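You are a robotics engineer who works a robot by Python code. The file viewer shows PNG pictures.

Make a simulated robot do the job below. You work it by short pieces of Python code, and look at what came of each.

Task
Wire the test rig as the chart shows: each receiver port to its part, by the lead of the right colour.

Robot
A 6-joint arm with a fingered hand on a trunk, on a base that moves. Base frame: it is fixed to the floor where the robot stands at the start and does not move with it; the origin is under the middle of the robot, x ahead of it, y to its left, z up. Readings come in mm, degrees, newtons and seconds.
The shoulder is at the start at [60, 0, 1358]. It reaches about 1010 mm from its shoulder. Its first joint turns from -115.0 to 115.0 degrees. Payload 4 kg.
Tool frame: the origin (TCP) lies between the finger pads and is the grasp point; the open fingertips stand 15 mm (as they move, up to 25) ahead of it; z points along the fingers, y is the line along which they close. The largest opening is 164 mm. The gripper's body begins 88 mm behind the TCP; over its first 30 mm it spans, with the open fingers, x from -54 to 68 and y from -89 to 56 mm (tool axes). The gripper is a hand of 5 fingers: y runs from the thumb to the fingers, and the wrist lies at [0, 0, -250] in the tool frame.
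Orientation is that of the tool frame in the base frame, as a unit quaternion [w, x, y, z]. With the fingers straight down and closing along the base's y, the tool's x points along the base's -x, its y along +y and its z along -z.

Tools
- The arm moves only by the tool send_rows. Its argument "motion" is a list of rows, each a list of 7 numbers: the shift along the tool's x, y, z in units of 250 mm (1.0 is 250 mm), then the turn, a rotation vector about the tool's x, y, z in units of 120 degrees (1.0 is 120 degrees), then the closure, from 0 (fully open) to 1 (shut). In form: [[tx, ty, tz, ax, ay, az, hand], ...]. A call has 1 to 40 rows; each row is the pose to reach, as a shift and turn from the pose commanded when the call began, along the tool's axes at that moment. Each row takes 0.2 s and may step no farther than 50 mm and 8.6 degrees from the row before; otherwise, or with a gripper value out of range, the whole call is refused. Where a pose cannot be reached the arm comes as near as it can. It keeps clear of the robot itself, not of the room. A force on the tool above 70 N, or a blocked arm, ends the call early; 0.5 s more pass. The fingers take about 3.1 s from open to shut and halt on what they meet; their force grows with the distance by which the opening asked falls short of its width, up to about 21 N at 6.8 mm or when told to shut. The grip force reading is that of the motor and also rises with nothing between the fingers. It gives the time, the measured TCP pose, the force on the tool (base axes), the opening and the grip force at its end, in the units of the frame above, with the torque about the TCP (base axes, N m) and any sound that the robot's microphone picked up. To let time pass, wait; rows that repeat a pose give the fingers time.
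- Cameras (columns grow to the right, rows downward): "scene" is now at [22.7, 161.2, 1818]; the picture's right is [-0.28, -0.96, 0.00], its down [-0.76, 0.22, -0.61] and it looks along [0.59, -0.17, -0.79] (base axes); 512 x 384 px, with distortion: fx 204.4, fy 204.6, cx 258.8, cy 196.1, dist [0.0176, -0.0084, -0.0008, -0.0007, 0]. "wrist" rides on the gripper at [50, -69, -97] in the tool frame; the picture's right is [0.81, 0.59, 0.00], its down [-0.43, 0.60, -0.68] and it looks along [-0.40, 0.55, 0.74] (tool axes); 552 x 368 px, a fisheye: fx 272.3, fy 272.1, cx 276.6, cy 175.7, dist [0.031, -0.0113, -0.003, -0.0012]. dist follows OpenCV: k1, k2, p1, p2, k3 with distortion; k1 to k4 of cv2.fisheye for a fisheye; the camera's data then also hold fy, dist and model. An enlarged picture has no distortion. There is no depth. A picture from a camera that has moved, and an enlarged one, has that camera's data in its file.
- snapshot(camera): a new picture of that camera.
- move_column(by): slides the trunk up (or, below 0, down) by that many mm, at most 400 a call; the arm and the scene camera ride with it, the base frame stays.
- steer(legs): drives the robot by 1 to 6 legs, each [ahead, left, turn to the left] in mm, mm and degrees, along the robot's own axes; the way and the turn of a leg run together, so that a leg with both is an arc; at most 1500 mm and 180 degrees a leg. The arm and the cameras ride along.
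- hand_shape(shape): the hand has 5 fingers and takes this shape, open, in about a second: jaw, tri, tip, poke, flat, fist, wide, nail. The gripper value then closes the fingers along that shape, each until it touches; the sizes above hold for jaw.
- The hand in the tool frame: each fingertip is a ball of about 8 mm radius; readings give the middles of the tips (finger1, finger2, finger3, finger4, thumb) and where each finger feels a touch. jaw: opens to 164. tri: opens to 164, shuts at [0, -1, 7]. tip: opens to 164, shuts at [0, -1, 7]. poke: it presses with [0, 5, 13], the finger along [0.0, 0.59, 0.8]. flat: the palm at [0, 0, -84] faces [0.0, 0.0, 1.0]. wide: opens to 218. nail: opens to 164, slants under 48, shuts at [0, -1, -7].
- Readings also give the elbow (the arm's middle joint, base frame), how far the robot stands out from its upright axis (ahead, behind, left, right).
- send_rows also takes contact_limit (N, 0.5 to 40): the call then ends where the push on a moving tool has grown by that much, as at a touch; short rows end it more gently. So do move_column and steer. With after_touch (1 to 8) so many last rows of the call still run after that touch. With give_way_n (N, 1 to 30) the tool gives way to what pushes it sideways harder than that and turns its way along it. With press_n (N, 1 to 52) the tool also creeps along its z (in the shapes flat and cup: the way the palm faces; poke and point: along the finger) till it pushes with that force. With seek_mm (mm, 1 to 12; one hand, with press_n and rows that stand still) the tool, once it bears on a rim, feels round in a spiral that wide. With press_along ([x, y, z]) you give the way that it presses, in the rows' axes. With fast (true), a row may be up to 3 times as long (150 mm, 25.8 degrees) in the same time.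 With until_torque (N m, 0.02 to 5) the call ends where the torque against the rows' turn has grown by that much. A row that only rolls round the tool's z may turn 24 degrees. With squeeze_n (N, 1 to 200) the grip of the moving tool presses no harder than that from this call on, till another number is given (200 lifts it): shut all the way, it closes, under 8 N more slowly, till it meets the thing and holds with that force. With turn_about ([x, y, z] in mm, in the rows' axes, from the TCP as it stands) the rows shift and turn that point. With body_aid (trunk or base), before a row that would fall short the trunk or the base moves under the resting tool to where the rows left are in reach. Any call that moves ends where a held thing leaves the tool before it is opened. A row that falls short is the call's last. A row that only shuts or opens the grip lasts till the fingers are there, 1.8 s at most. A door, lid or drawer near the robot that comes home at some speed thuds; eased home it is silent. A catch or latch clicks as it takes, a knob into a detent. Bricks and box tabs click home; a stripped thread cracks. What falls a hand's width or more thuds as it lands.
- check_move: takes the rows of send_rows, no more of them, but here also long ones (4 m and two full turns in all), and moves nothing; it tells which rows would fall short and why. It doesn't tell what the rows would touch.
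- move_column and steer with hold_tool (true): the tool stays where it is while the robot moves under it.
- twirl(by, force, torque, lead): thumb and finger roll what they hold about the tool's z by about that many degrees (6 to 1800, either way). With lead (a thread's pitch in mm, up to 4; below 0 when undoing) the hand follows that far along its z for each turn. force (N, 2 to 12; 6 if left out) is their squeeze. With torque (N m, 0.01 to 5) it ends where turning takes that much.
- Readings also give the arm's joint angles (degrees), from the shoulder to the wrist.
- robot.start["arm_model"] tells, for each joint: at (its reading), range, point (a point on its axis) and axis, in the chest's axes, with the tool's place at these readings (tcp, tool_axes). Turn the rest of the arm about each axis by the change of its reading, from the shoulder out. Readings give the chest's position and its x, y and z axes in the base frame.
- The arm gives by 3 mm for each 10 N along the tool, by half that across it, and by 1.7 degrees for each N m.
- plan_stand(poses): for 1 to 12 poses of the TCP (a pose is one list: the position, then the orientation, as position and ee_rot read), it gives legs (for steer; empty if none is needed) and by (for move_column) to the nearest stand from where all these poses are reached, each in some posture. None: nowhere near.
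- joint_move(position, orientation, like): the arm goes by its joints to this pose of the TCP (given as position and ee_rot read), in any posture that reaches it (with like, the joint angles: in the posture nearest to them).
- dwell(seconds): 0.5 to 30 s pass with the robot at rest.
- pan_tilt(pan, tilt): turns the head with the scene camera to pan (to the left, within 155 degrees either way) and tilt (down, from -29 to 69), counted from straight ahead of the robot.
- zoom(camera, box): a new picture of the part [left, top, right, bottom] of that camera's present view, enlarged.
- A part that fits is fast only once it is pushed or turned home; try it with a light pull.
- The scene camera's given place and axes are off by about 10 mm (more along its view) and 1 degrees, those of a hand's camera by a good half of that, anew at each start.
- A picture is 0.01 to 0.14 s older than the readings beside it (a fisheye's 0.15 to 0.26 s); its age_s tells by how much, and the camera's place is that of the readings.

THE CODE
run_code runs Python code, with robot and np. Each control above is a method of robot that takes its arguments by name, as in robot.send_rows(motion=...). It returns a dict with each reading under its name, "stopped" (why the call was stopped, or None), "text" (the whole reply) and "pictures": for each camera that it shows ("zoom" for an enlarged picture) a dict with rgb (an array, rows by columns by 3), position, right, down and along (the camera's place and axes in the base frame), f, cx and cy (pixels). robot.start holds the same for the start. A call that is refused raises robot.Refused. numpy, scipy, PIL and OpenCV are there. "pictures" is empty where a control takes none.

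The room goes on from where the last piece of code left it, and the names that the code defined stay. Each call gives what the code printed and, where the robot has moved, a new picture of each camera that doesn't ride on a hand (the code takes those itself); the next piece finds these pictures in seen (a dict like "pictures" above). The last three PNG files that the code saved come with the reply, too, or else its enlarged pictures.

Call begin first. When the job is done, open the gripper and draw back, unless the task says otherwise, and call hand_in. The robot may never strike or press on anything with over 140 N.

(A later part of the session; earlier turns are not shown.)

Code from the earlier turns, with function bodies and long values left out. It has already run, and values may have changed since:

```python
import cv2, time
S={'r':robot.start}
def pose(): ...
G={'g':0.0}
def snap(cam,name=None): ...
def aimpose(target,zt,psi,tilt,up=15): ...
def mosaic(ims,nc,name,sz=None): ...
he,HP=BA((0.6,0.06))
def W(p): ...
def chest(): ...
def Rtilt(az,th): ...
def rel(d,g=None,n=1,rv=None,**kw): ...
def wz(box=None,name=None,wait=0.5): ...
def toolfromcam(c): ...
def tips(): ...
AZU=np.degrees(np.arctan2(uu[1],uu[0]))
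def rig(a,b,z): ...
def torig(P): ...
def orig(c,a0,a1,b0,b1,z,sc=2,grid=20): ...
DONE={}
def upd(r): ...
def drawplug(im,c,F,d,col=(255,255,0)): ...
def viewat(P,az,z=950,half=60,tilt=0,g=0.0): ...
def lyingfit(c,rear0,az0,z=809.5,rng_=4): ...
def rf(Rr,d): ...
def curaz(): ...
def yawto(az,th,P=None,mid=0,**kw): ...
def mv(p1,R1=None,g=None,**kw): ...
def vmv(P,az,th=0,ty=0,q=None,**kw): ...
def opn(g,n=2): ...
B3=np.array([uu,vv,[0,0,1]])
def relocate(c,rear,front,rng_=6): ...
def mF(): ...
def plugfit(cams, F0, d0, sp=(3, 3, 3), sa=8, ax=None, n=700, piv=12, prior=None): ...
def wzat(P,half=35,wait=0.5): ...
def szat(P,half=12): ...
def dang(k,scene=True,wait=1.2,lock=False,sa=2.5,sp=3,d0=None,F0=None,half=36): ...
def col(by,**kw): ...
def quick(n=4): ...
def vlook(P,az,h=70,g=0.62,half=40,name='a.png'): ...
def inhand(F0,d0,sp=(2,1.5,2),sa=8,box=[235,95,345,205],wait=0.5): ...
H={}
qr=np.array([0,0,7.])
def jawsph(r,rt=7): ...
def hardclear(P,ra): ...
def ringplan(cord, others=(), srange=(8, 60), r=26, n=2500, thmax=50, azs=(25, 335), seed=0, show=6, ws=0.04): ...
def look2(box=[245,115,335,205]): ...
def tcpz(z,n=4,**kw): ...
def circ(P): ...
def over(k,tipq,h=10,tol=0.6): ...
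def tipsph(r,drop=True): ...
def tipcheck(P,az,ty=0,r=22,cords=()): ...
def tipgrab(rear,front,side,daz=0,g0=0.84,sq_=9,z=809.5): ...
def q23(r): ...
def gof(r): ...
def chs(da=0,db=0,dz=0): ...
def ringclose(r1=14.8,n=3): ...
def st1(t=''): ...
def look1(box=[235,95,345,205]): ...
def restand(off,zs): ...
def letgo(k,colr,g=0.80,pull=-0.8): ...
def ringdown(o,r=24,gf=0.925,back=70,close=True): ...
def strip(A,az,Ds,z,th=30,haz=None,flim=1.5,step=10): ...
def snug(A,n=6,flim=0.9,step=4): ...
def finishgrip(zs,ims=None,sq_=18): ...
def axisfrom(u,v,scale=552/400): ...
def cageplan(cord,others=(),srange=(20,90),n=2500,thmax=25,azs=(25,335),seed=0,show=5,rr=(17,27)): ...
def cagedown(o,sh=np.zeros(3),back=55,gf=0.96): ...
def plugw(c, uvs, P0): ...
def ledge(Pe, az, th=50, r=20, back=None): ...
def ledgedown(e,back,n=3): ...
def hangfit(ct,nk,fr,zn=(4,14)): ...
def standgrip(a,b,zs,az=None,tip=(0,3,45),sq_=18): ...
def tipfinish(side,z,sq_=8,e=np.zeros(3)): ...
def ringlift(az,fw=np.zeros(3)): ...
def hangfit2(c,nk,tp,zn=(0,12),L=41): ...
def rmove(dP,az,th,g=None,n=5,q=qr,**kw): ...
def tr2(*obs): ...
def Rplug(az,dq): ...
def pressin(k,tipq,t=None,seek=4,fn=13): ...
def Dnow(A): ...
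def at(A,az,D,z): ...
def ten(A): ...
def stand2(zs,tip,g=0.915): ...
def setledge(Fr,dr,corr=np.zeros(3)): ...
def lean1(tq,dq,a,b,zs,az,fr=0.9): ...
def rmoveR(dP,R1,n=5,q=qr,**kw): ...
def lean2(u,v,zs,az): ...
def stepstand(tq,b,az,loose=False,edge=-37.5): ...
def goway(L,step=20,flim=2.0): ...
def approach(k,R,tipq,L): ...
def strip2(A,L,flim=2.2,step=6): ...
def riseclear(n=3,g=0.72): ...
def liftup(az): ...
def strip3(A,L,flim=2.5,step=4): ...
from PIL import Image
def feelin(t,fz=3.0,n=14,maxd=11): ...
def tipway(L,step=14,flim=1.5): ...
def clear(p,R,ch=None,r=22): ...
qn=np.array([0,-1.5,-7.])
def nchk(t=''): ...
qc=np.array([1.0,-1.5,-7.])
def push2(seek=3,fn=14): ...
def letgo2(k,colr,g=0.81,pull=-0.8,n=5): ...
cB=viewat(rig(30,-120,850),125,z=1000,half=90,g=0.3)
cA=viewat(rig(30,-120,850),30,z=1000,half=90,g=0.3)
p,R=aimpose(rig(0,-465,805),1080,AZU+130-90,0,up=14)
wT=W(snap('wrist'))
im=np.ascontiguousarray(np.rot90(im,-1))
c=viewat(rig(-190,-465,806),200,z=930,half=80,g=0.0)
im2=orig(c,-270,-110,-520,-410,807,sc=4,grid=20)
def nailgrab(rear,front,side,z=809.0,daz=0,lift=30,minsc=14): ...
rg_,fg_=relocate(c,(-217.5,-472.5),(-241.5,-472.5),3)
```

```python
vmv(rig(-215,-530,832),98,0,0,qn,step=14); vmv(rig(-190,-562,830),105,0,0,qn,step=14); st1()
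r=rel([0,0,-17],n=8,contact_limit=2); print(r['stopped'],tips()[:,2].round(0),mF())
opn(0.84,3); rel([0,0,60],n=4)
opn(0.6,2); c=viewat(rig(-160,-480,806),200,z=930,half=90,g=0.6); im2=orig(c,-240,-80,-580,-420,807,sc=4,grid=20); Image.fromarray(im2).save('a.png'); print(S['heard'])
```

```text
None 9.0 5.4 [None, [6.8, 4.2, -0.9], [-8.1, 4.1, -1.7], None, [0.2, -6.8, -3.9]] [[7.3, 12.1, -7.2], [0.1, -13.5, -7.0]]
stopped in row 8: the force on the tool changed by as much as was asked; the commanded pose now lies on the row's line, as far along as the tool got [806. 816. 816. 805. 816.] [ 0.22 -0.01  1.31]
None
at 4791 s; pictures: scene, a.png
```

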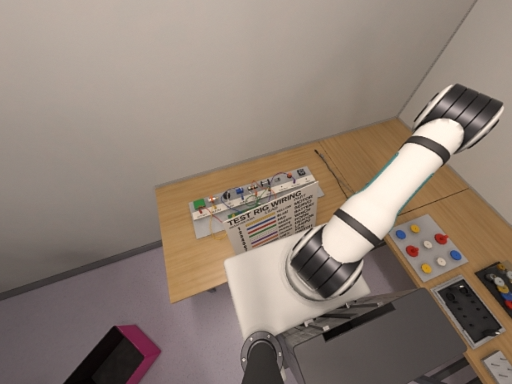

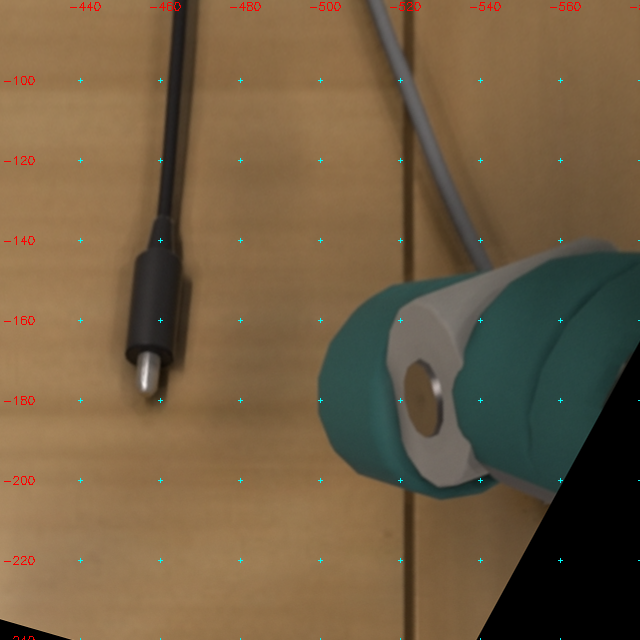

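```python
def nailgrab(rear,front,side,z=809.0,daz=0,lift=30,minsc=14):
    opn(0.855,4); ft=np.array(S['r']['fingertips']); q=np.array([0,(ft[1:3,1].mean()+ft[4,1])/2,ft[[1,2,4],2].mean()])
    Rr=rig(rear[0],rear[1],z); azp=np.degrees(np.arctan2(front[1]-rear[1],front[0]-rear[0])); d=B3.T@np.array([np.cos(np.radians(azp)),np.sin(np.radians(azp)),0]); haz=azp-90*side+daz; Pm=Rr+12*d
    print('hand az',haz%360,q.round(1),clear(Pm-Rtilt(AZU+haz,0)@q,Rtilt(AZU+haz,0),r=20))
    if abs(curaz()-haz%360)>50: yawto(haz,0,Pm+[0,0,110])
    vmv(Pm+[0,0,60],haz,0,0,q); vmv(Pm+[0,0,24],haz,0,0,q)
    c0=wz([200,60,400,260]); p,R_=toolfromcam(c0); R2,d2,sc=lyingfit(c0,Rr,AZU+azp,z=z,rng_=3)
    if sc<minsc or np.linalg.norm(R2-Rr)>4: R2,d2=Rr,d; print('keep the first estimate')
    e=R2+12*d2-(p+R_@q); print(rf(R2,d2),round(sc),B3@e); im0=drawplug(c0['rgb'].copy(),c0,R2+24*d2,d2)
    rel([e[0],e[1],e[2]+5],n=5); g=G['g']
    for i in range(4):
        r=upd(robot.send_rows(motion=[[0,0,0,0,0,0,g]]*4,press_n=3)); tc=r.get('touch') or [None]*5; print(r['stopped'],tips()[:,2].round(1),[t is not None for t in tc],r['wrist_force'])
        if sum(tc[j] is not None for j in (1,2,4))>=2: break
    c1=wz([220,80,380,240],wait=0)
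    if tips()[[1,2,4],2].max()>z+4.5: mosaic([im0,c1['rgb']],2,'a.png',(460,460)); raise RuntimeError('tips high')
    r=upd(robot.send_rows(motion=[[0,0,0,0,0,0,1.0]]*4,press_n=3,squeeze_n=5)); G['g']=1.0
    r=rel([0,0,lift],n=max(3,int(lift/8))); st1('lift'); im=inhand([-12*side,-1,-7],[-side,0,0],box=[225,100,345,220])
    mosaic([im0,c1['rgb'],im],3,'a.png',(460,460)); assert S['r']['finger_gap']>8 and not r['stopped']
rb_,fb_=relocate(c,(-143.5,-459.3),(-167.5,-457.4),3); S['heard']=None
nailgrab(rb_,fb_,-1)
```

```text
found [-146.31 -459.18] [-170.24 -457.4 ] 28
hand az 265.76179098397233 [ 0.  -1.8 -8.1] {'q': array([  62.,   73.,   87.,    0.,   21., -148.]), 'm': 24.1, 'chart': 178.0, 'wall': 454.0, 'table': -14.1}
keep the first estimate
(array([-146.31, -459.18]), array([-170.24, -457.4 ])) 13 [  0.84  -1.21 -20.88]
None [814.1 812.5 810.7 813.2 812.1] [False, False, False, False, False] [-0.2, 0.4, -0.6]
None [811.4 809.8 808.6 810.5 809.4] [False, True, True, False, True] [0.6, 0.3, 1.9]
lift None 12.1 5.0 [None, [5.8, 6.2, -6.8], [-6.8, 5.2, -6.3], None, [-0.2, -7.3, -6.9]] [[7.4, 11.3, -7.2], [-0.2, -12.4, -8.6]]
in hand: centre [-1.2  1.3 -4.3] pitch 4.0 d [0.99 0.07 0.07] inl 17 gap 12.1 ff 4.7
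at 4805 s; pictures: scene, a.png
```

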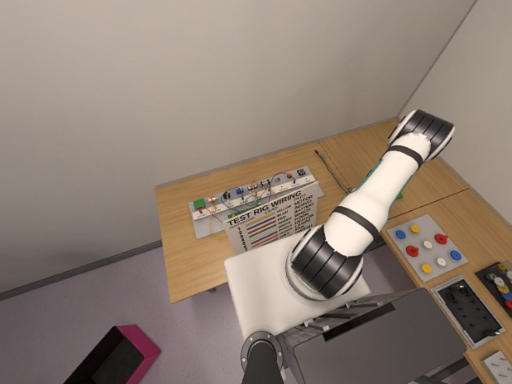

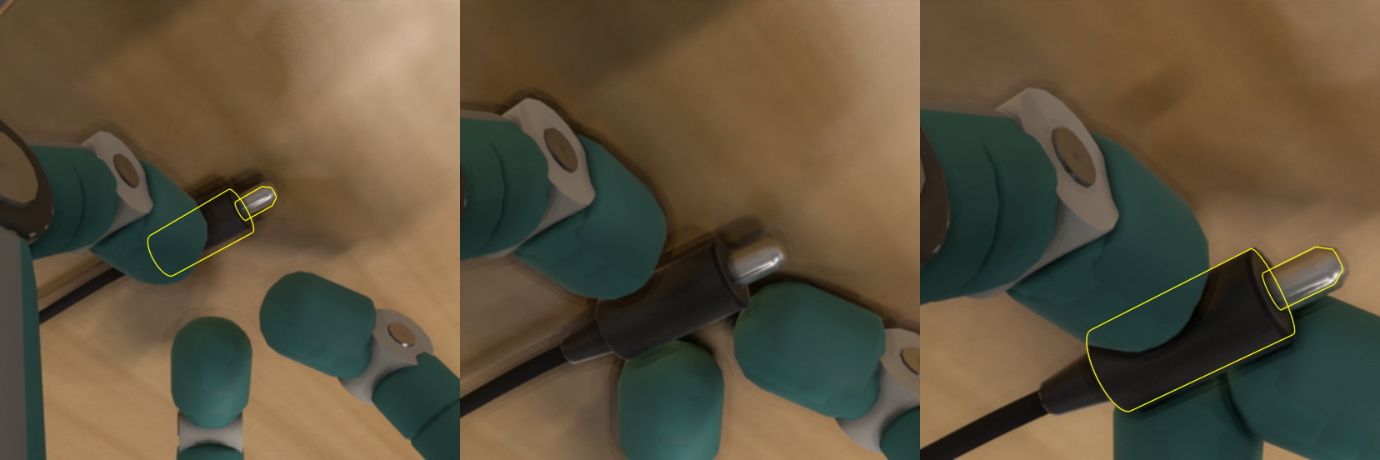

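```python
def nway(L,flim=0.9):
    for P,az in L:
        vmv(rig(*P),az,0,0,qc,step=10,astep=4); f=mF(); print(P,f,S['r']['finger_gap'],S['r']['stopped'],S['heard'])
        if S['r']['stopped'] or S['r']['finger_gap']<8 or np.linalg.norm(f)>flim+0.4 or S['heard']: raise RuntimeError('check')
qc=np.array([0.,-1.5,-7.])
nway([((-215,-455,840),262),((-250,-435,842),235),((-252,-395,845),185),((-220,-360,848),135),((-150,-345,852),105)])
c=szat(rig(30,-420,810),45); w=W(snap('wrist'))
nway([((-60,-338,862),98),((20,-335,864),104),((84,-321,862),110),((71,-322,848),110)])
im1=inhand([12,-1,-7],[1,0,0],box=[225,100,335,210],wait=0.5); p,R=toolfromcam(H['c']); F=p+R@H['F']; d=R@H['d']; print('front',torig(F),'rear',torig(F-24*d),B3@d); print(torig(tips()).round(0))
w2=W(snap('wrist')); mosaic([c['rgb'],w['rgb'],im1,w2['rgb']],2,'a.png',(640,460))
```

```text
(-215, -455, 840) [ 0.06  0.13 -0.42] 12.1 None None
(-250, -435, 842) [ 0.33  0.09 -0.31] 12.1 None None
(-252, -395, 845) [ 0.08 -0.27 -0.16] 12.1 None None
(-220, -360, 848) [-0.08  0.05 -0.19] 12.1 None None
(-150, -345, 852) [ 0.42  0.07 -0.01] 12.1 None None
(-60, -338, 862) [-0.17 -0.05  0.13] 11.6 None None
(20, -335, 864) [-0.56 -0.12 -0.32] 11.6 None None
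(84, -321, 862) [ 0.3  -0.39  0.39] 11.7 None None
(71, -322, 848) [ 0.04  0.16 -0.08] 11.6 None None
in hand: centre [-1.1  1.  -3.9] pitch 7.0 d [0.99 0.12 0.12] inl 16 gap 11.6 ff 4.9
front [  83.6  -321.07  843.01] rear [  60.4  -326.43  846.03] [ 0.97  0.22 -0.13]
[[ 156. -257.  841.]
 [  82. -332.  848.]
 [  68. -336.  848.]
 [ -30. -327.  838.]
 [  67. -312.  849.]]
at 4831 s; pictures: scene, b.png, a.png
```

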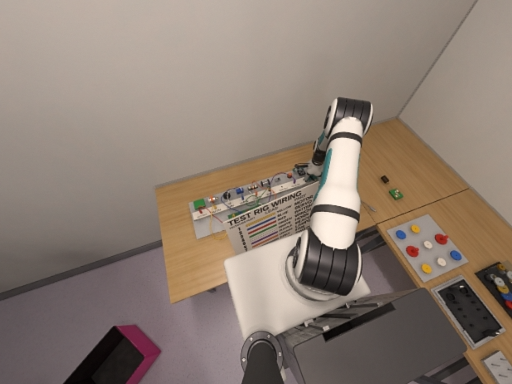

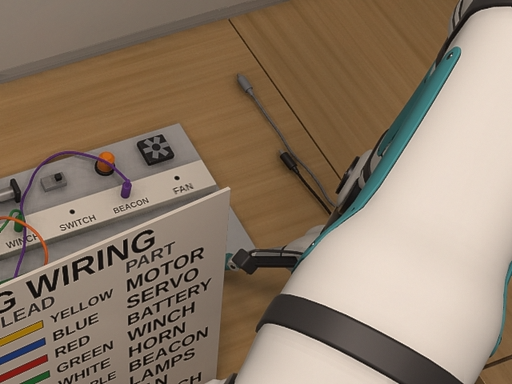

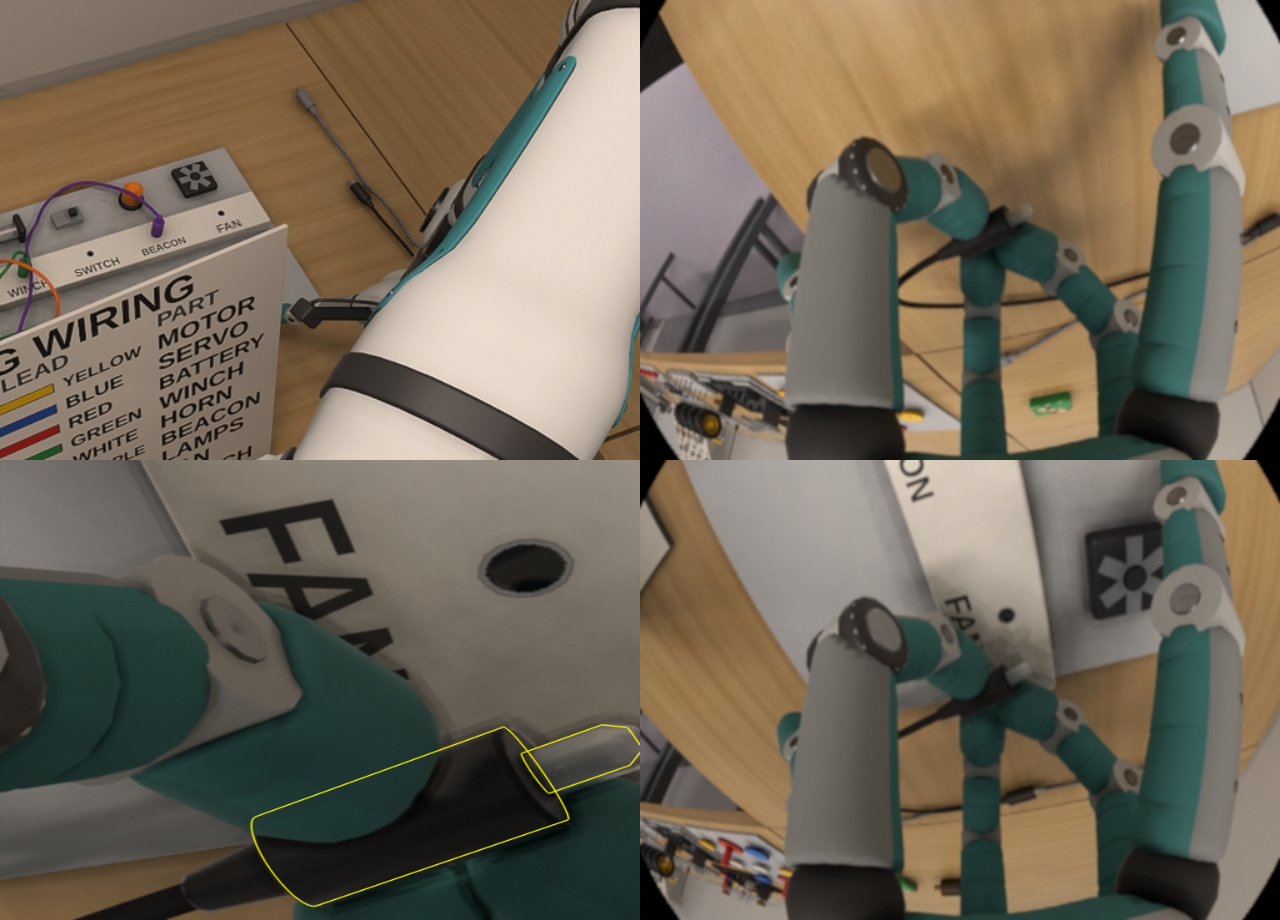

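```python
cr=B3.T@np.array([2.0,0.0,0]); Fr=F+cr; Fr[2]=831.8; dr=d.copy(); dr[2]=0; dr/=np.linalg.norm(dr)
F,d=setledge(Fr,dr,cr); print(S['heard']); im0=np.array(Image.open('a.png'))
c_b=wzat(F-16*d,40,0); rel([0,0,40],n=3)
upd(robot.hand_shape(shape='jaw')); G['g']=0.0; opn(0.6,3)
cc=viewat(F-16*d,25,z=915,half=40,g=0.6)
F2,d2,inl=plugfit([c_b,cc],F,d,sp=(3,3,3),sa=12); print('front',torig(F2),'rear',torig(F2-24*d2),'neck',torig(F2-33*d2),B3@d2,inl)
mosaic([drawplug(c_b['rgb'].copy(),c_b,F2,d2),drawplug(cc['rgb'].copy(),cc,F2,d2)],2,'b.png')
```

```text
False [[  83.1 -330.5  831.5]
 [  69.1 -335.2  831.2]
 [  68.3 -310.8  832.1]] [-0.04  0.35  0.1 ]
front [  83.58 -323.82  830.68] rear [  59.82 -320.48  830.68] neck [  50.9  -319.23  830.68] [ 0.99 -0.14  0.  ] 25
None
front [  83.17 -316.16  831.73] rear [  59.17 -315.71  831.77] neck [  50.17 -315.54  831.78] [ 1.   -0.02 -0.  ] 50
at 4852 s; pictures: scene, a.png, b.png
```

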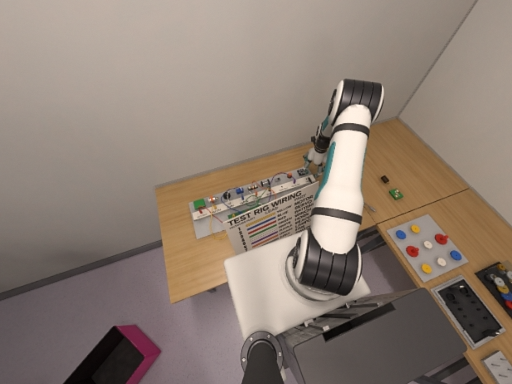

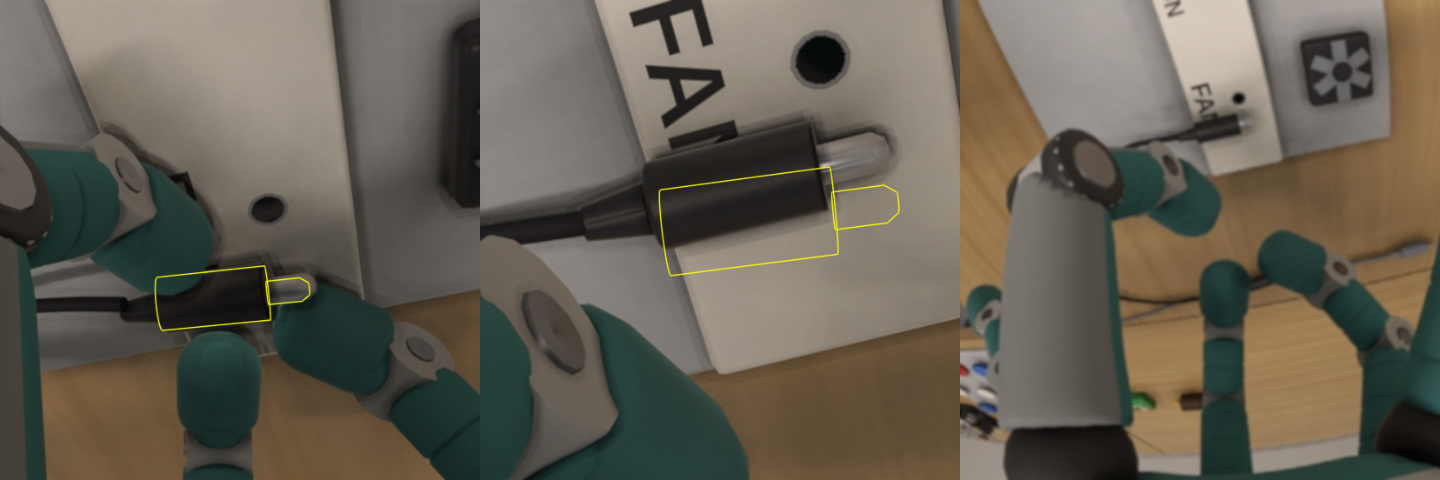

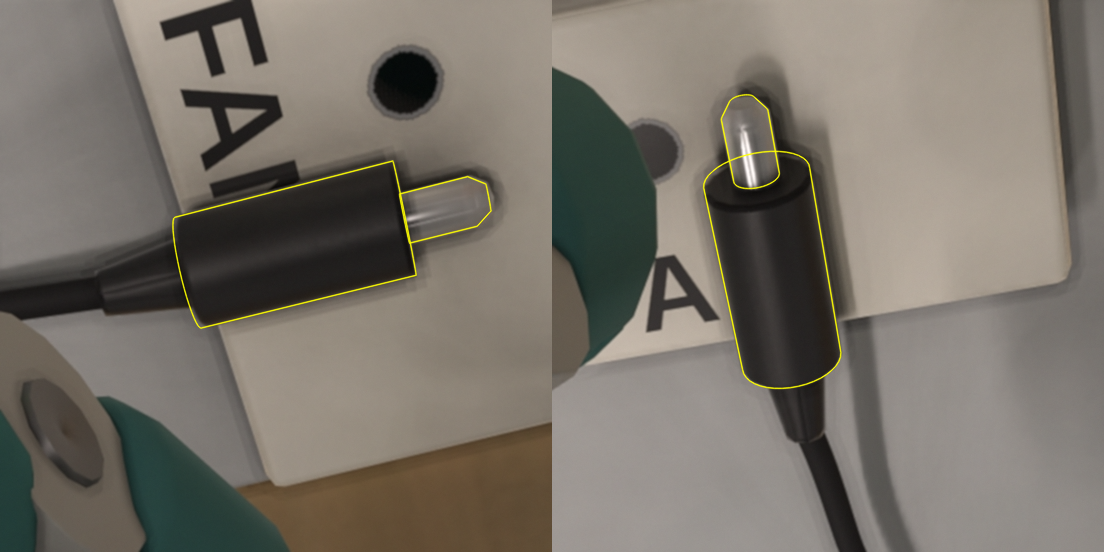

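```python
d=d2.copy(); d[2]=0; d/=np.linalg.norm(d); Pe=F2-33*d2-1.5*d; Pe[2]=823.0; azl=7
im0=ledge(Pe,azl,th=50,r=21); im1=ledgedown(H['e'],-d); print(torig(tips()).round(1)); mosaic([im0,im1],2,'a.png')
```

```text
{'q': array([ 53.,  76.,  97., 115.,  47.,   8.]), 'm': 34.2, 'chart': 69.0, 'wall': 274.0, 'table': 14.8}
rest [  0.15  -3.26 -25.04]
True 3.0 [-0.57 -0.27  1.69] [None, [14.9, 13.7, 14.8], None, None, None]
False -0.8 [ 0.04 -0.06 -0.14] None
[[  64.  -335.3  841.5]
 [  47.7 -330.8  821.5]
 [  44.9 -304.2  823.5]
 [  59.5 -296.1  841.4]
 [  71.8 -314.4  852.5]]
at 4865 s; pictures: scene, a.png
```

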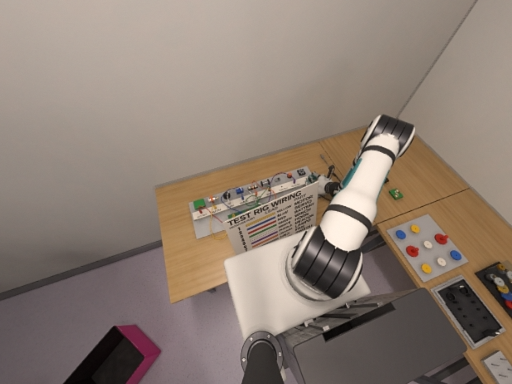

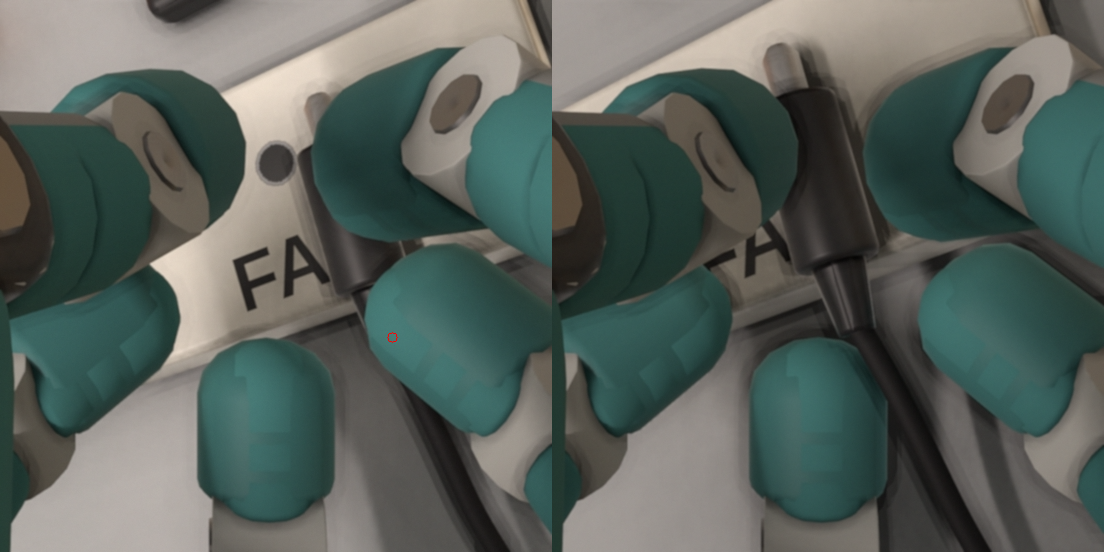

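```python
c=wz([225,100,365,240]); F3,d3,inl=plugfit([c],F2,d2,sp=(3,3,0.5),sa=8); print('front',torig(F3),'neck',torig(F3-33*d3),inl)
p,R=toolfromcam(c); print('neck in tool',(R.T@(F3-33*d3-p)).round(1),'tcp cam',torig(p),'rep',torig(pose()[0])); print(torig(p+np.array(S['r']['fingertips'])@R.T).round(1))
im=drawplug(c['rgb'].copy(),c,F3,d3); im=np.clip(im.astype(float)*1.6,0,255).astype(np.uint8); s=szat(rig(40,-318,828),8); mosaic([im,cv2.resize(s['rgb'],(736,552))[:,92:644]],2,'a.png')
```

```text
front [  82.  -316.5  831.9] neck [  49.01 -315.89  831.47] 23
neck in tool [-0.3  8.5  3.8] tcp cam [  51.56 -315.88  840.44] rep [  52.42 -316.66  840.  ]
[[  63.2 -334.6  842. ]
 [  46.9 -330.1  822. ]
 [  44.1 -303.4  823.9]
 [  58.6 -295.3  841.8]
 [  70.9 -313.6  852.9]]
at 4865 s; pictures: scene, b.png, a.png
```

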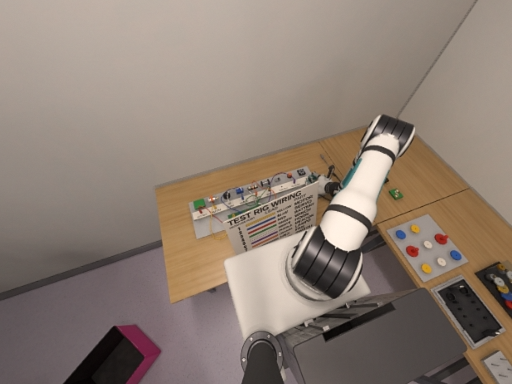

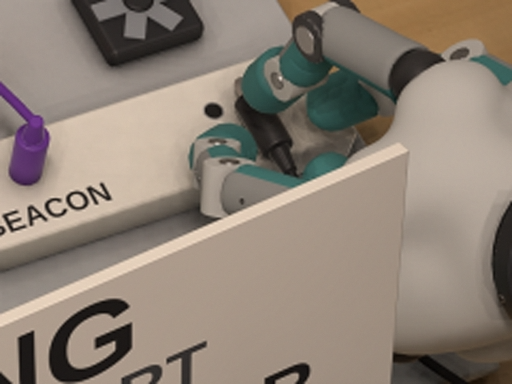

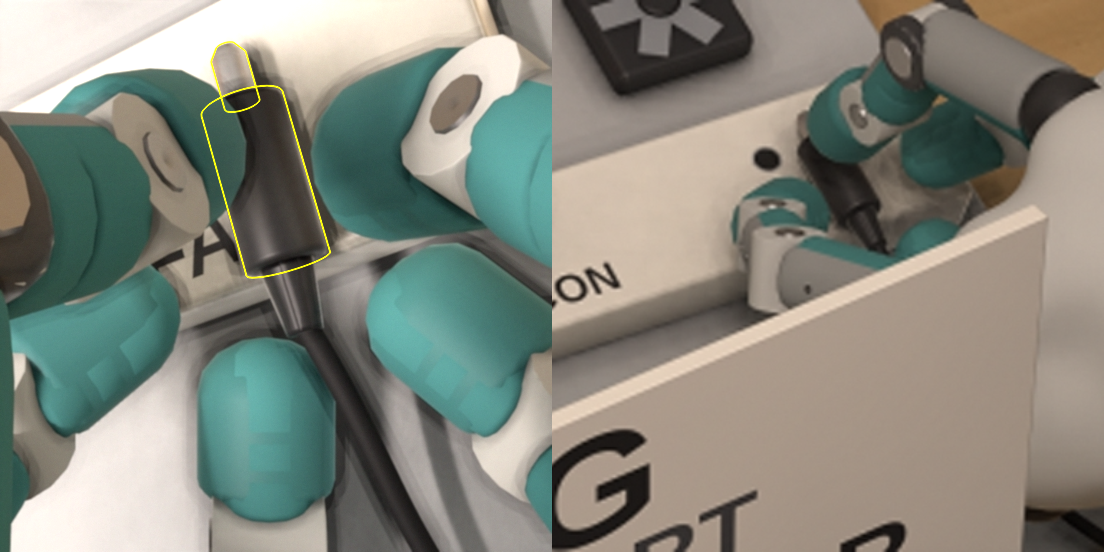

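```python
rel(d*1.0+[0,0,-1.5],n=2); print(torig(tips())[[1,2]].round(1),mF(),S['r'].get('touch'))
ringlift(azl,fw=0.5*d+np.array([0,0,1.3])); print(torig(pose()[0]),S['heard'])
```

```text
[[  48.5 -330.5  820.6]
 [  45.7 -303.8  822.6]] [0.25 0.29 0.18] None
closed None 14.1 3.5 [[7.6, -3.3, 8.2], [5.0, 4.6, 4.7], [-4.7, 5.1, 4.4], None, [0.2, -8.6, 9.0]] [[8.0, 9.9, 6.6], [-0.3, -13.8, 6.1]]
[0.06 0.04 0.3 ]
lifted None 12.9 0.1 None [[9.2, 11.1, 6.9], [-0.1, -14.2, 6.9]]
upright None 13.2 0.1 None [[9.2, 11.1, 6.9], [-0.1, -14.2, 6.9]]
[  56.93 -313.99  901.1 ] None
at 4878 s; pictures: scene, a.png
```

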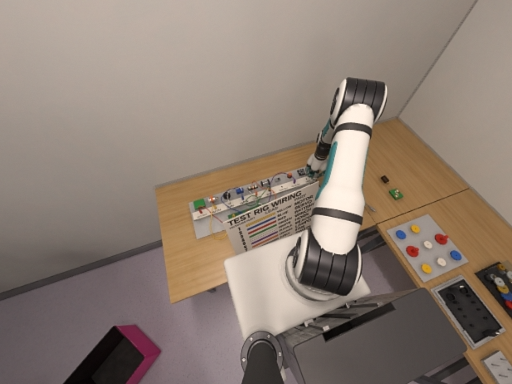

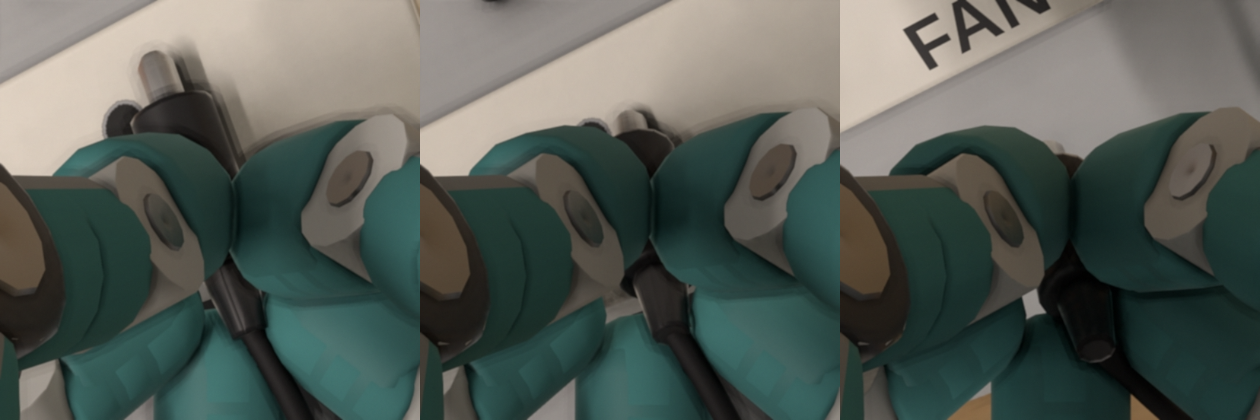

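```python
c=wz([235,95,345,205]); im=np.clip(c['rgb'].astype(float)*2.0,0,255).astype(np.uint8); Image.fromarray(im).save('a.png'); out=hangfit2(c,(338,460),(283,188),zn=(-12,0),L=42)
```

```text
neck [  5.3  -3.1 -12. ] tip [ 3.7 -7.1 29.8] d [-0.04 -0.1   0.99] | world tip [  63.7 -317.9  871.2] dir [ 0.09  0.05 -0.99]
neck [  4.4  -1.4 -10. ] tip [ 3.1 -6.1 31.7] d [-0.03 -0.11  0.99] | world tip [  62.5 -317.4  869.3] dir [ 0.11  0.05 -0.99]
neck [ 3.4  0.3 -8. ] tip [ 2.4 -5.  33.6] d [-0.02 -0.13  0.99] | world tip [  61.4 -316.9  867.3] dir [ 0.13  0.04 -0.99]
neck [ 2.5  2.1 -6. ] tip [ 1.8 -4.  35.6] d [-0.02 -0.14  0.99] | world tip [  60.3 -316.4  865.4] dir [ 0.14  0.04 -0.99]
neck [ 1.5  3.8 -4. ] tip [ 1.2 -2.9 37.5] d [-0.01 -0.16  0.99] | world tip [  59.2 -316.   863.5] dir [ 0.16  0.03 -0.99]
neck [ 0.6  5.5 -2. ] tip [ 0.6 -1.9 39.3] d [-0.   -0.18  0.98] | world tip [  58.1 -315.5  861.6] dir [ 0.18  0.02 -0.98]
neck [-0.4  7.2  0. ] tip [-0.  -0.9 41.2] d [ 0.01 -0.19  0.98] | world tip [  57.  -315.   859.8] dir [ 0.19  0.02 -0.98]
at 4881 s; pictures: scene, a.png
```

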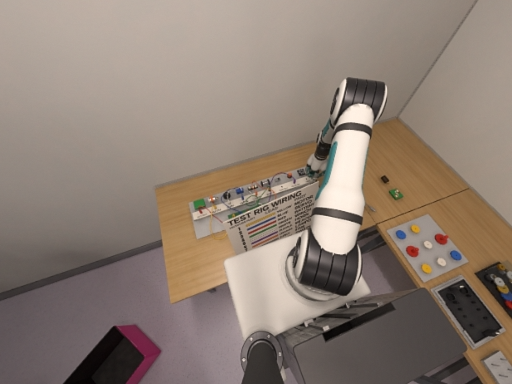

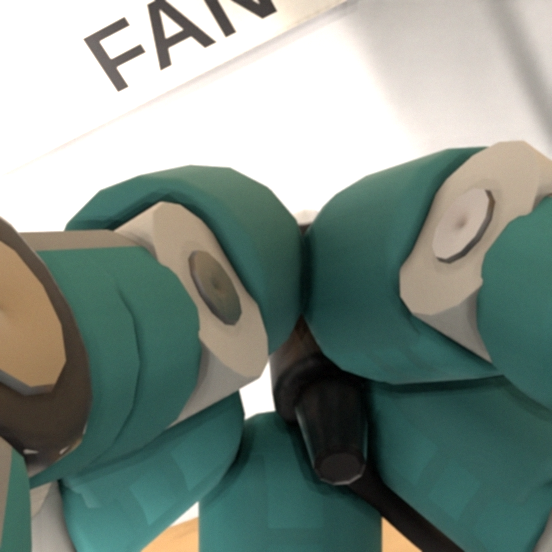

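```python
vmv(rig(10,-312,866),10,0,0,qr,step=8); upd(robot.dwell(seconds=1.0)); c=wz([235,95,345,205]); Image.fromarray(np.clip(c['rgb'].astype(float)*1.6,0,255).astype(np.uint8)).save('b.png')
stand2(808,(0.5,-1.0,38.0),g=0.922); print(H['tipz'])
Image.fromarray(np.clip(cv2.resize(H['c']['rgb'],(800,800)).astype(float)*2.0,0,255).astype(np.uint8)).save('c.png')
```

```text
33.799999999999955 [-0.11 -0.21 -0.19] None
False 35.0 [-0.17  0.16  0.09] None
shut gap 4.6 ff 12.5 f2 [ 7.1 10.6  7.1] f3 [-9.   9.5  5.3]
[[6.1, -1.5, 5.9], [3.9, 7.1, 6.7], [-4.2, 5.9, 5.9], [-5.3, -1.6, 7.2], [0.0, -3.5, 6.7]] [-0.   -0.92  0.7 ]
held None 4.5 12.3 [[5.6, -0.6, 5.9], [3.4, 7.2, 6.9], [-4.4, 6.0, 5.9], [-5.1, -1.2, 7.5], [-0.1, -4.1, 6.9]] [[7.1, 10.6, 7.1], [0.1, -9.2, 6.9]]
35.0
at 4896 s; pictures: scene, b.png, a.png, c.png
```

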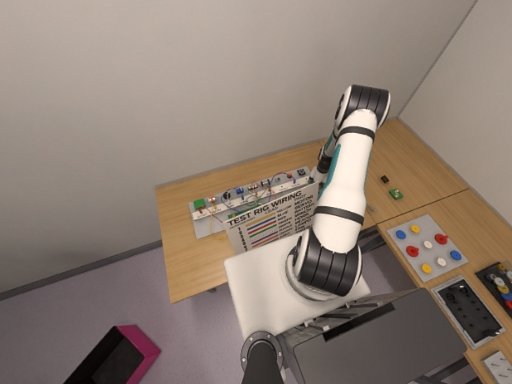

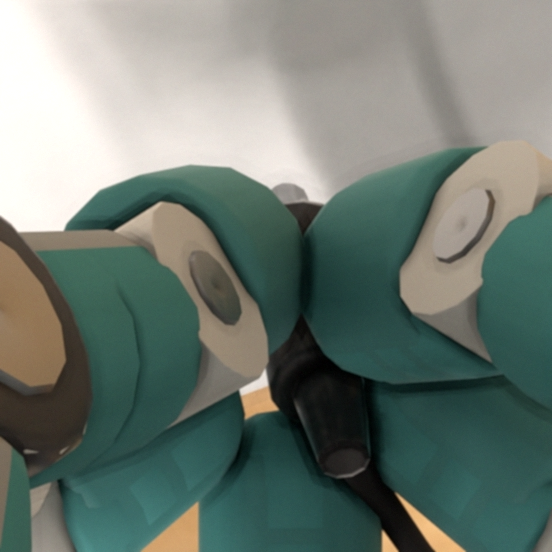

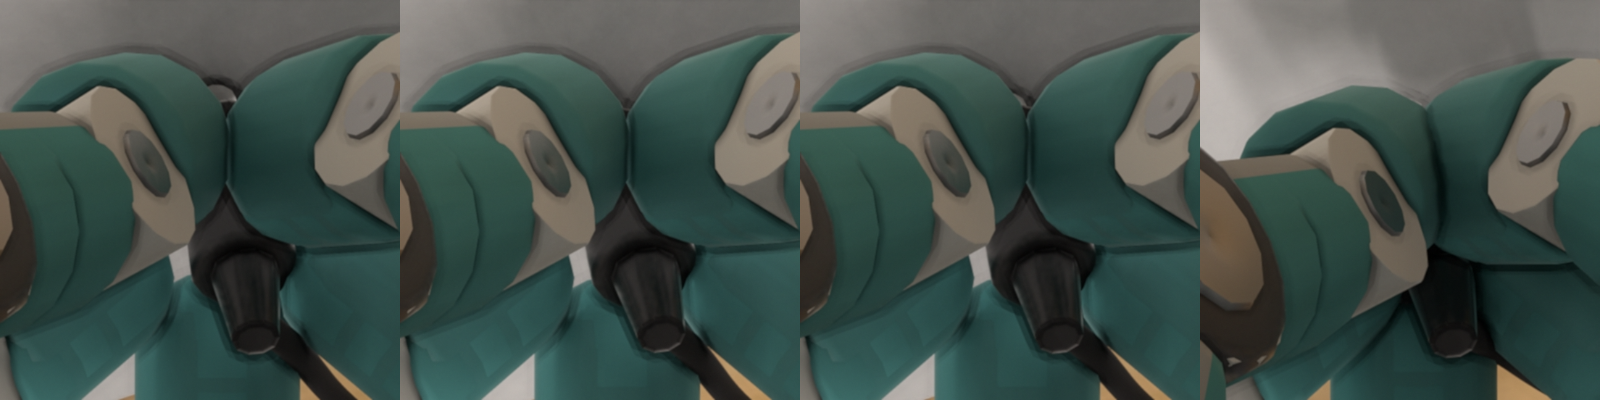

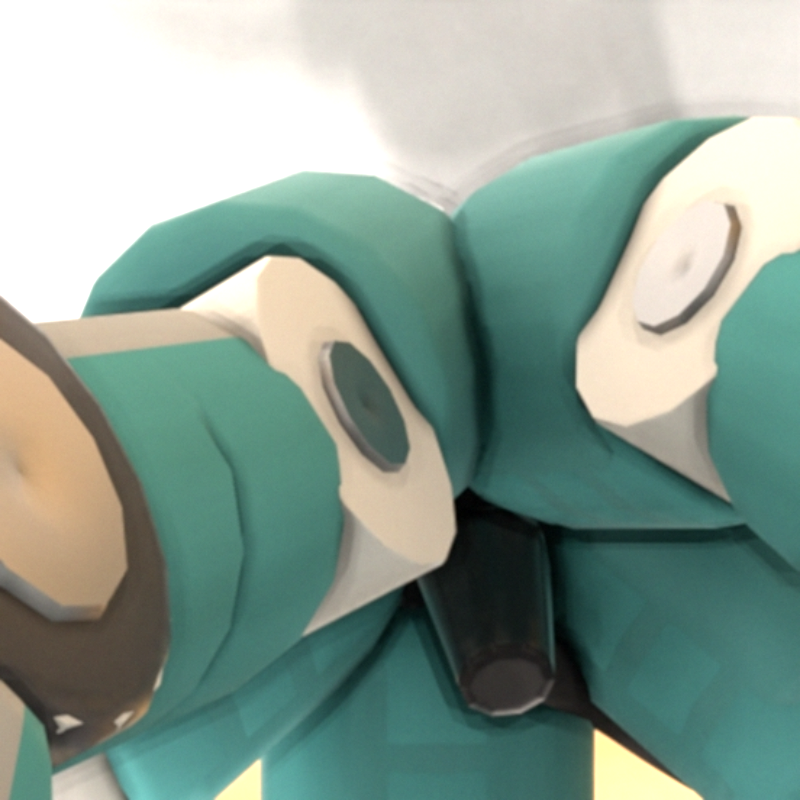

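```python
H['tipz']=34.5; tipq,dq=axisfrom(253.5,340)
def scan(k,azs,dzs=(0,-100,-160)):
  a_,b_,_=torig(HP[k])
  for dz in dzs:
    for az in azs:
        R=Rplug(az,dq); o=[]
        for z in (870,817):
            c_=clear(rig(a_,b_,z)-R@tipq,R,chs(dz=dz),r=14); o.append((c_['q'][3:].tolist(),c_['m'],c_['chart']))
        print(dz,az,o)
scan('9',(50,65,80,95))
```

```text
neck [ 1.   3.3 -7.5] ring [-0.1  1.7  6.7] tip [-1.7 -0.4 34.5] tilt 8.1
0 50 [([-37.0, 13.0, 149.0], 22.8, 61.0), ([-49.0, 11.0, 161.0], 11.0, 55.0)]
0 65 [([-44.0, 10.0, 141.0], 29.3, 52.0), ([-62.0, 8.0, 160.0], 12.3, 45.0)]
0 80 [([-52.0, 7.0, 133.0], 27.9, 44.0), ([-82.0, 6.0, 163.0], 8.7, 35.0)]
0 95 [([-59.0, 5.0, 125.0], 26.8, 37.0), ([-109.0, 4.0, 175.0], -2.7, 26.0)]
-100 50 [([-22.0, 22.0, 134.0], 24.9, 61.0), ([-29.0, 17.0, 141.0], 27.6, 53.0)]
-100 65 [([-23.0, 19.0, 119.0], 23.2, 52.0), ([-32.0, 14.0, 129.0], 25.9, 44.0)]
-100 80 [([-22.0, 16.0, 103.0], 21.7, 44.0), ([-34.0, 11.0, 115.0], 24.5, 35.0)]
-100 95 [([-18.0, 13.0, 83.0], 20.6, 37.0), ([-31.0, 8.0, 96.0], 23.4, 26.0)]
-160 50 [([-17.0, 28.0, 128.0], 23.2, 61.0), ([-21.0, 22.0, 133.0], 24.6, 49.0)]
-160 65 [([-17.0, 25.0, 113.0], 21.4, 52.0), ([-22.0, 19.0, 118.0], 22.9, 40.0)]
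-160 80 [([-15.0, 23.0, 96.0], 19.9, 44.0), ([-21.0, 16.0, 102.0], 21.4, 32.0)]
-160 95 [([-12.0, 20.0, 76.0], 18.8, 37.0), ([-17.0, 14.0, 82.0], 20.3, 25.0)]
at 4896 s; pictures: none, as the robot has not moved
```

```python
S['heard']=None
goway([((12,-295,895),25),((15,-230,902),55)],step=14)
r=col(-100,hold_tool=True); print(r['stopped'],torig(chest()[0])); st1()
goway([((5,-162,902),65)],step=14)
c=wz([245,115,335,205]); Image.fromarray(np.clip(cv2.resize(c['rgb'],(400,400)).astype(float)*2,0,255).astype(np.uint8)).save('c.png')
t=approach('9',Rplug(65,dq),tipq,[(0,-153,860),(0,-152,841)])
```

```text
(12, -295, 895) 25 [ 0.03 -0.01  0.44] 13.1 None None
(15, -230, 902) 55 [-0.14 -0.12 -0.03] 12.8 None None
None [-462.77    9.4  1250.4 ]
 None 4.5 12.6 [[5.8, -1.6, 6.2], [4.1, 7.0, 6.8], [-4.5, 6.2, 5.6], [-5.3, -1.2, 7.5], [-0.4, -3.9, 7.4]] [[7.1, 10.6, 7.1], [0.1, -9.2, 6.9]]
(5, -162, 902) 65 [ 0.24  0.17 -0.22] 12.2 None None
(0, -153, 860) [0.26 0.19 0.03] None
(0, -152, 841) [ 0.26 -0.13 -0.28] None
tip [-2.3 -1.  16.7] hole 88
tip [ 0.2  0.6 11. ] hole 85
at 4909 s; pictures: scene, c.png, a.png
```

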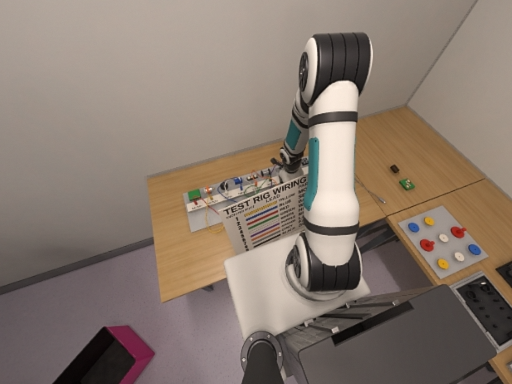

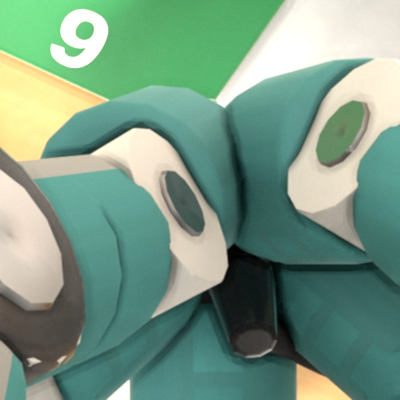

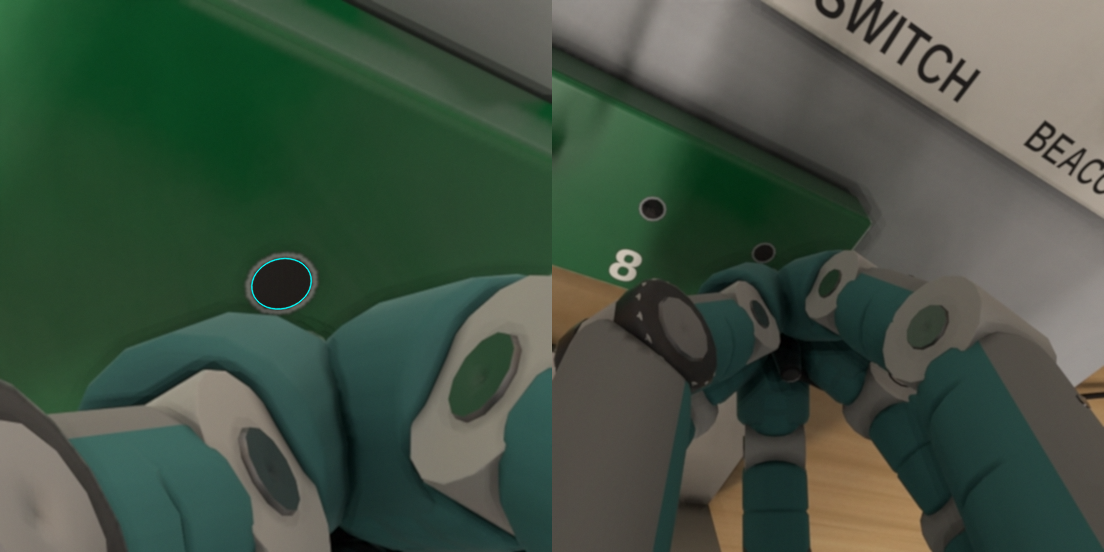

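```python
dd,f=feelin(t)
ok=S['heard'] is not None
if not ok: ok=push2(seek=(0 if dd>3 else 3))
c=wz([190,30,430,270],'a.png')
```

```text
-2.0 [ 0.04 -0.17 -0.64] None
-1.0 [ 0.11 -0.49  0.41] None
0.1 [-0.25 -0.12  1.11] None
-0.1 [-1.22 -0.7   1.53] None
2.3 [-0.4  -0.24  3.24] None
   >> heard: snap
stopped in row 3: it sank and bears again, or is held from two sides; the commanded pose is now the measured one depth 8.3 [ 1.05 -0.34 -6.  ] [-0.99 -1.01  5.92] heard: snap 3.7 17.9
at 4921 s; pictures: scene, a.png
```

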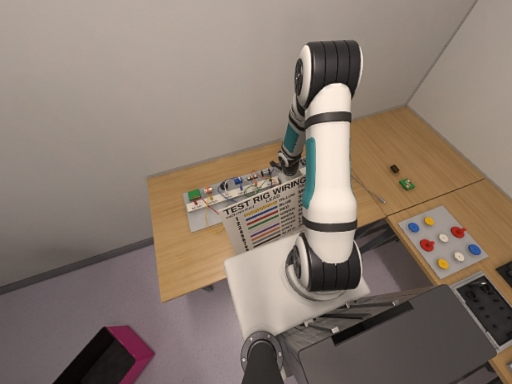

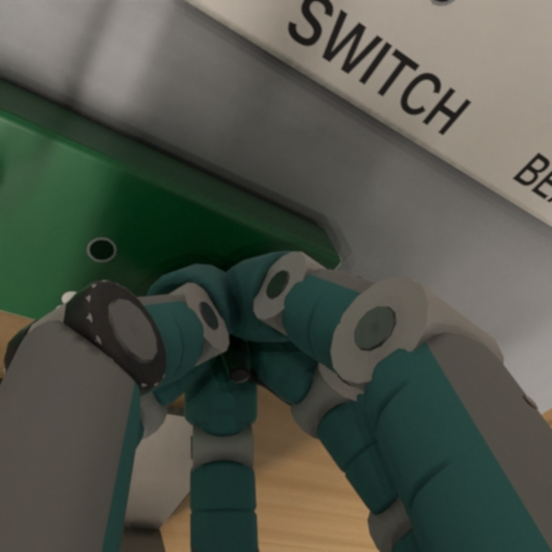

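```python
letgo2('9','black',g=0.80); im0=np.array(Image.open('a.png')); Image.fromarray(im0).save('c.png'); riseclear(2); r=col(100); print(torig(pose()[0]),DONE.get('9'))
goway([((50,-220,1050),60)],step=30)
cA=viewat(rig(-15,-240,835),30,z=980,half=100,g=0.3)
cB=viewat(rig(0,-260,830),125,z=980,half=100,g=0.3); print(torig(cA['position']),torig(cB['position']))
mosaic([cA['rgb'],cB['rgb']],2,'a.png')
wT=W(snap('wrist')); s=szat(rig(0,-400,810),45)
```

```text
pull [ 0.73  0.06 -0.95] tcp z 851.9 None
open [-0.08 -0.02  0.15] None
None [ 0.19 -0.15  0.43] None None
None [-0.1  -0.04 -0.09] None None
None [ 0.41 -0.27  0.01] None None
None [-0.38  0.35  0.08] None None
None [0.13 0.28 0.02] None None
clear [-0.01  0.01  0.04]
[   0.6  -148.26 1091.1 ] black
(50, -220, 1050) 60 [-0.43 -0.21  0.15] 0.2 None None
[ 122.45 -244.49 1076.34] [  -5.9  -120.29 1077.6 ]
at 4949 s; pictures: scene, c.png, a.png, b.png
```

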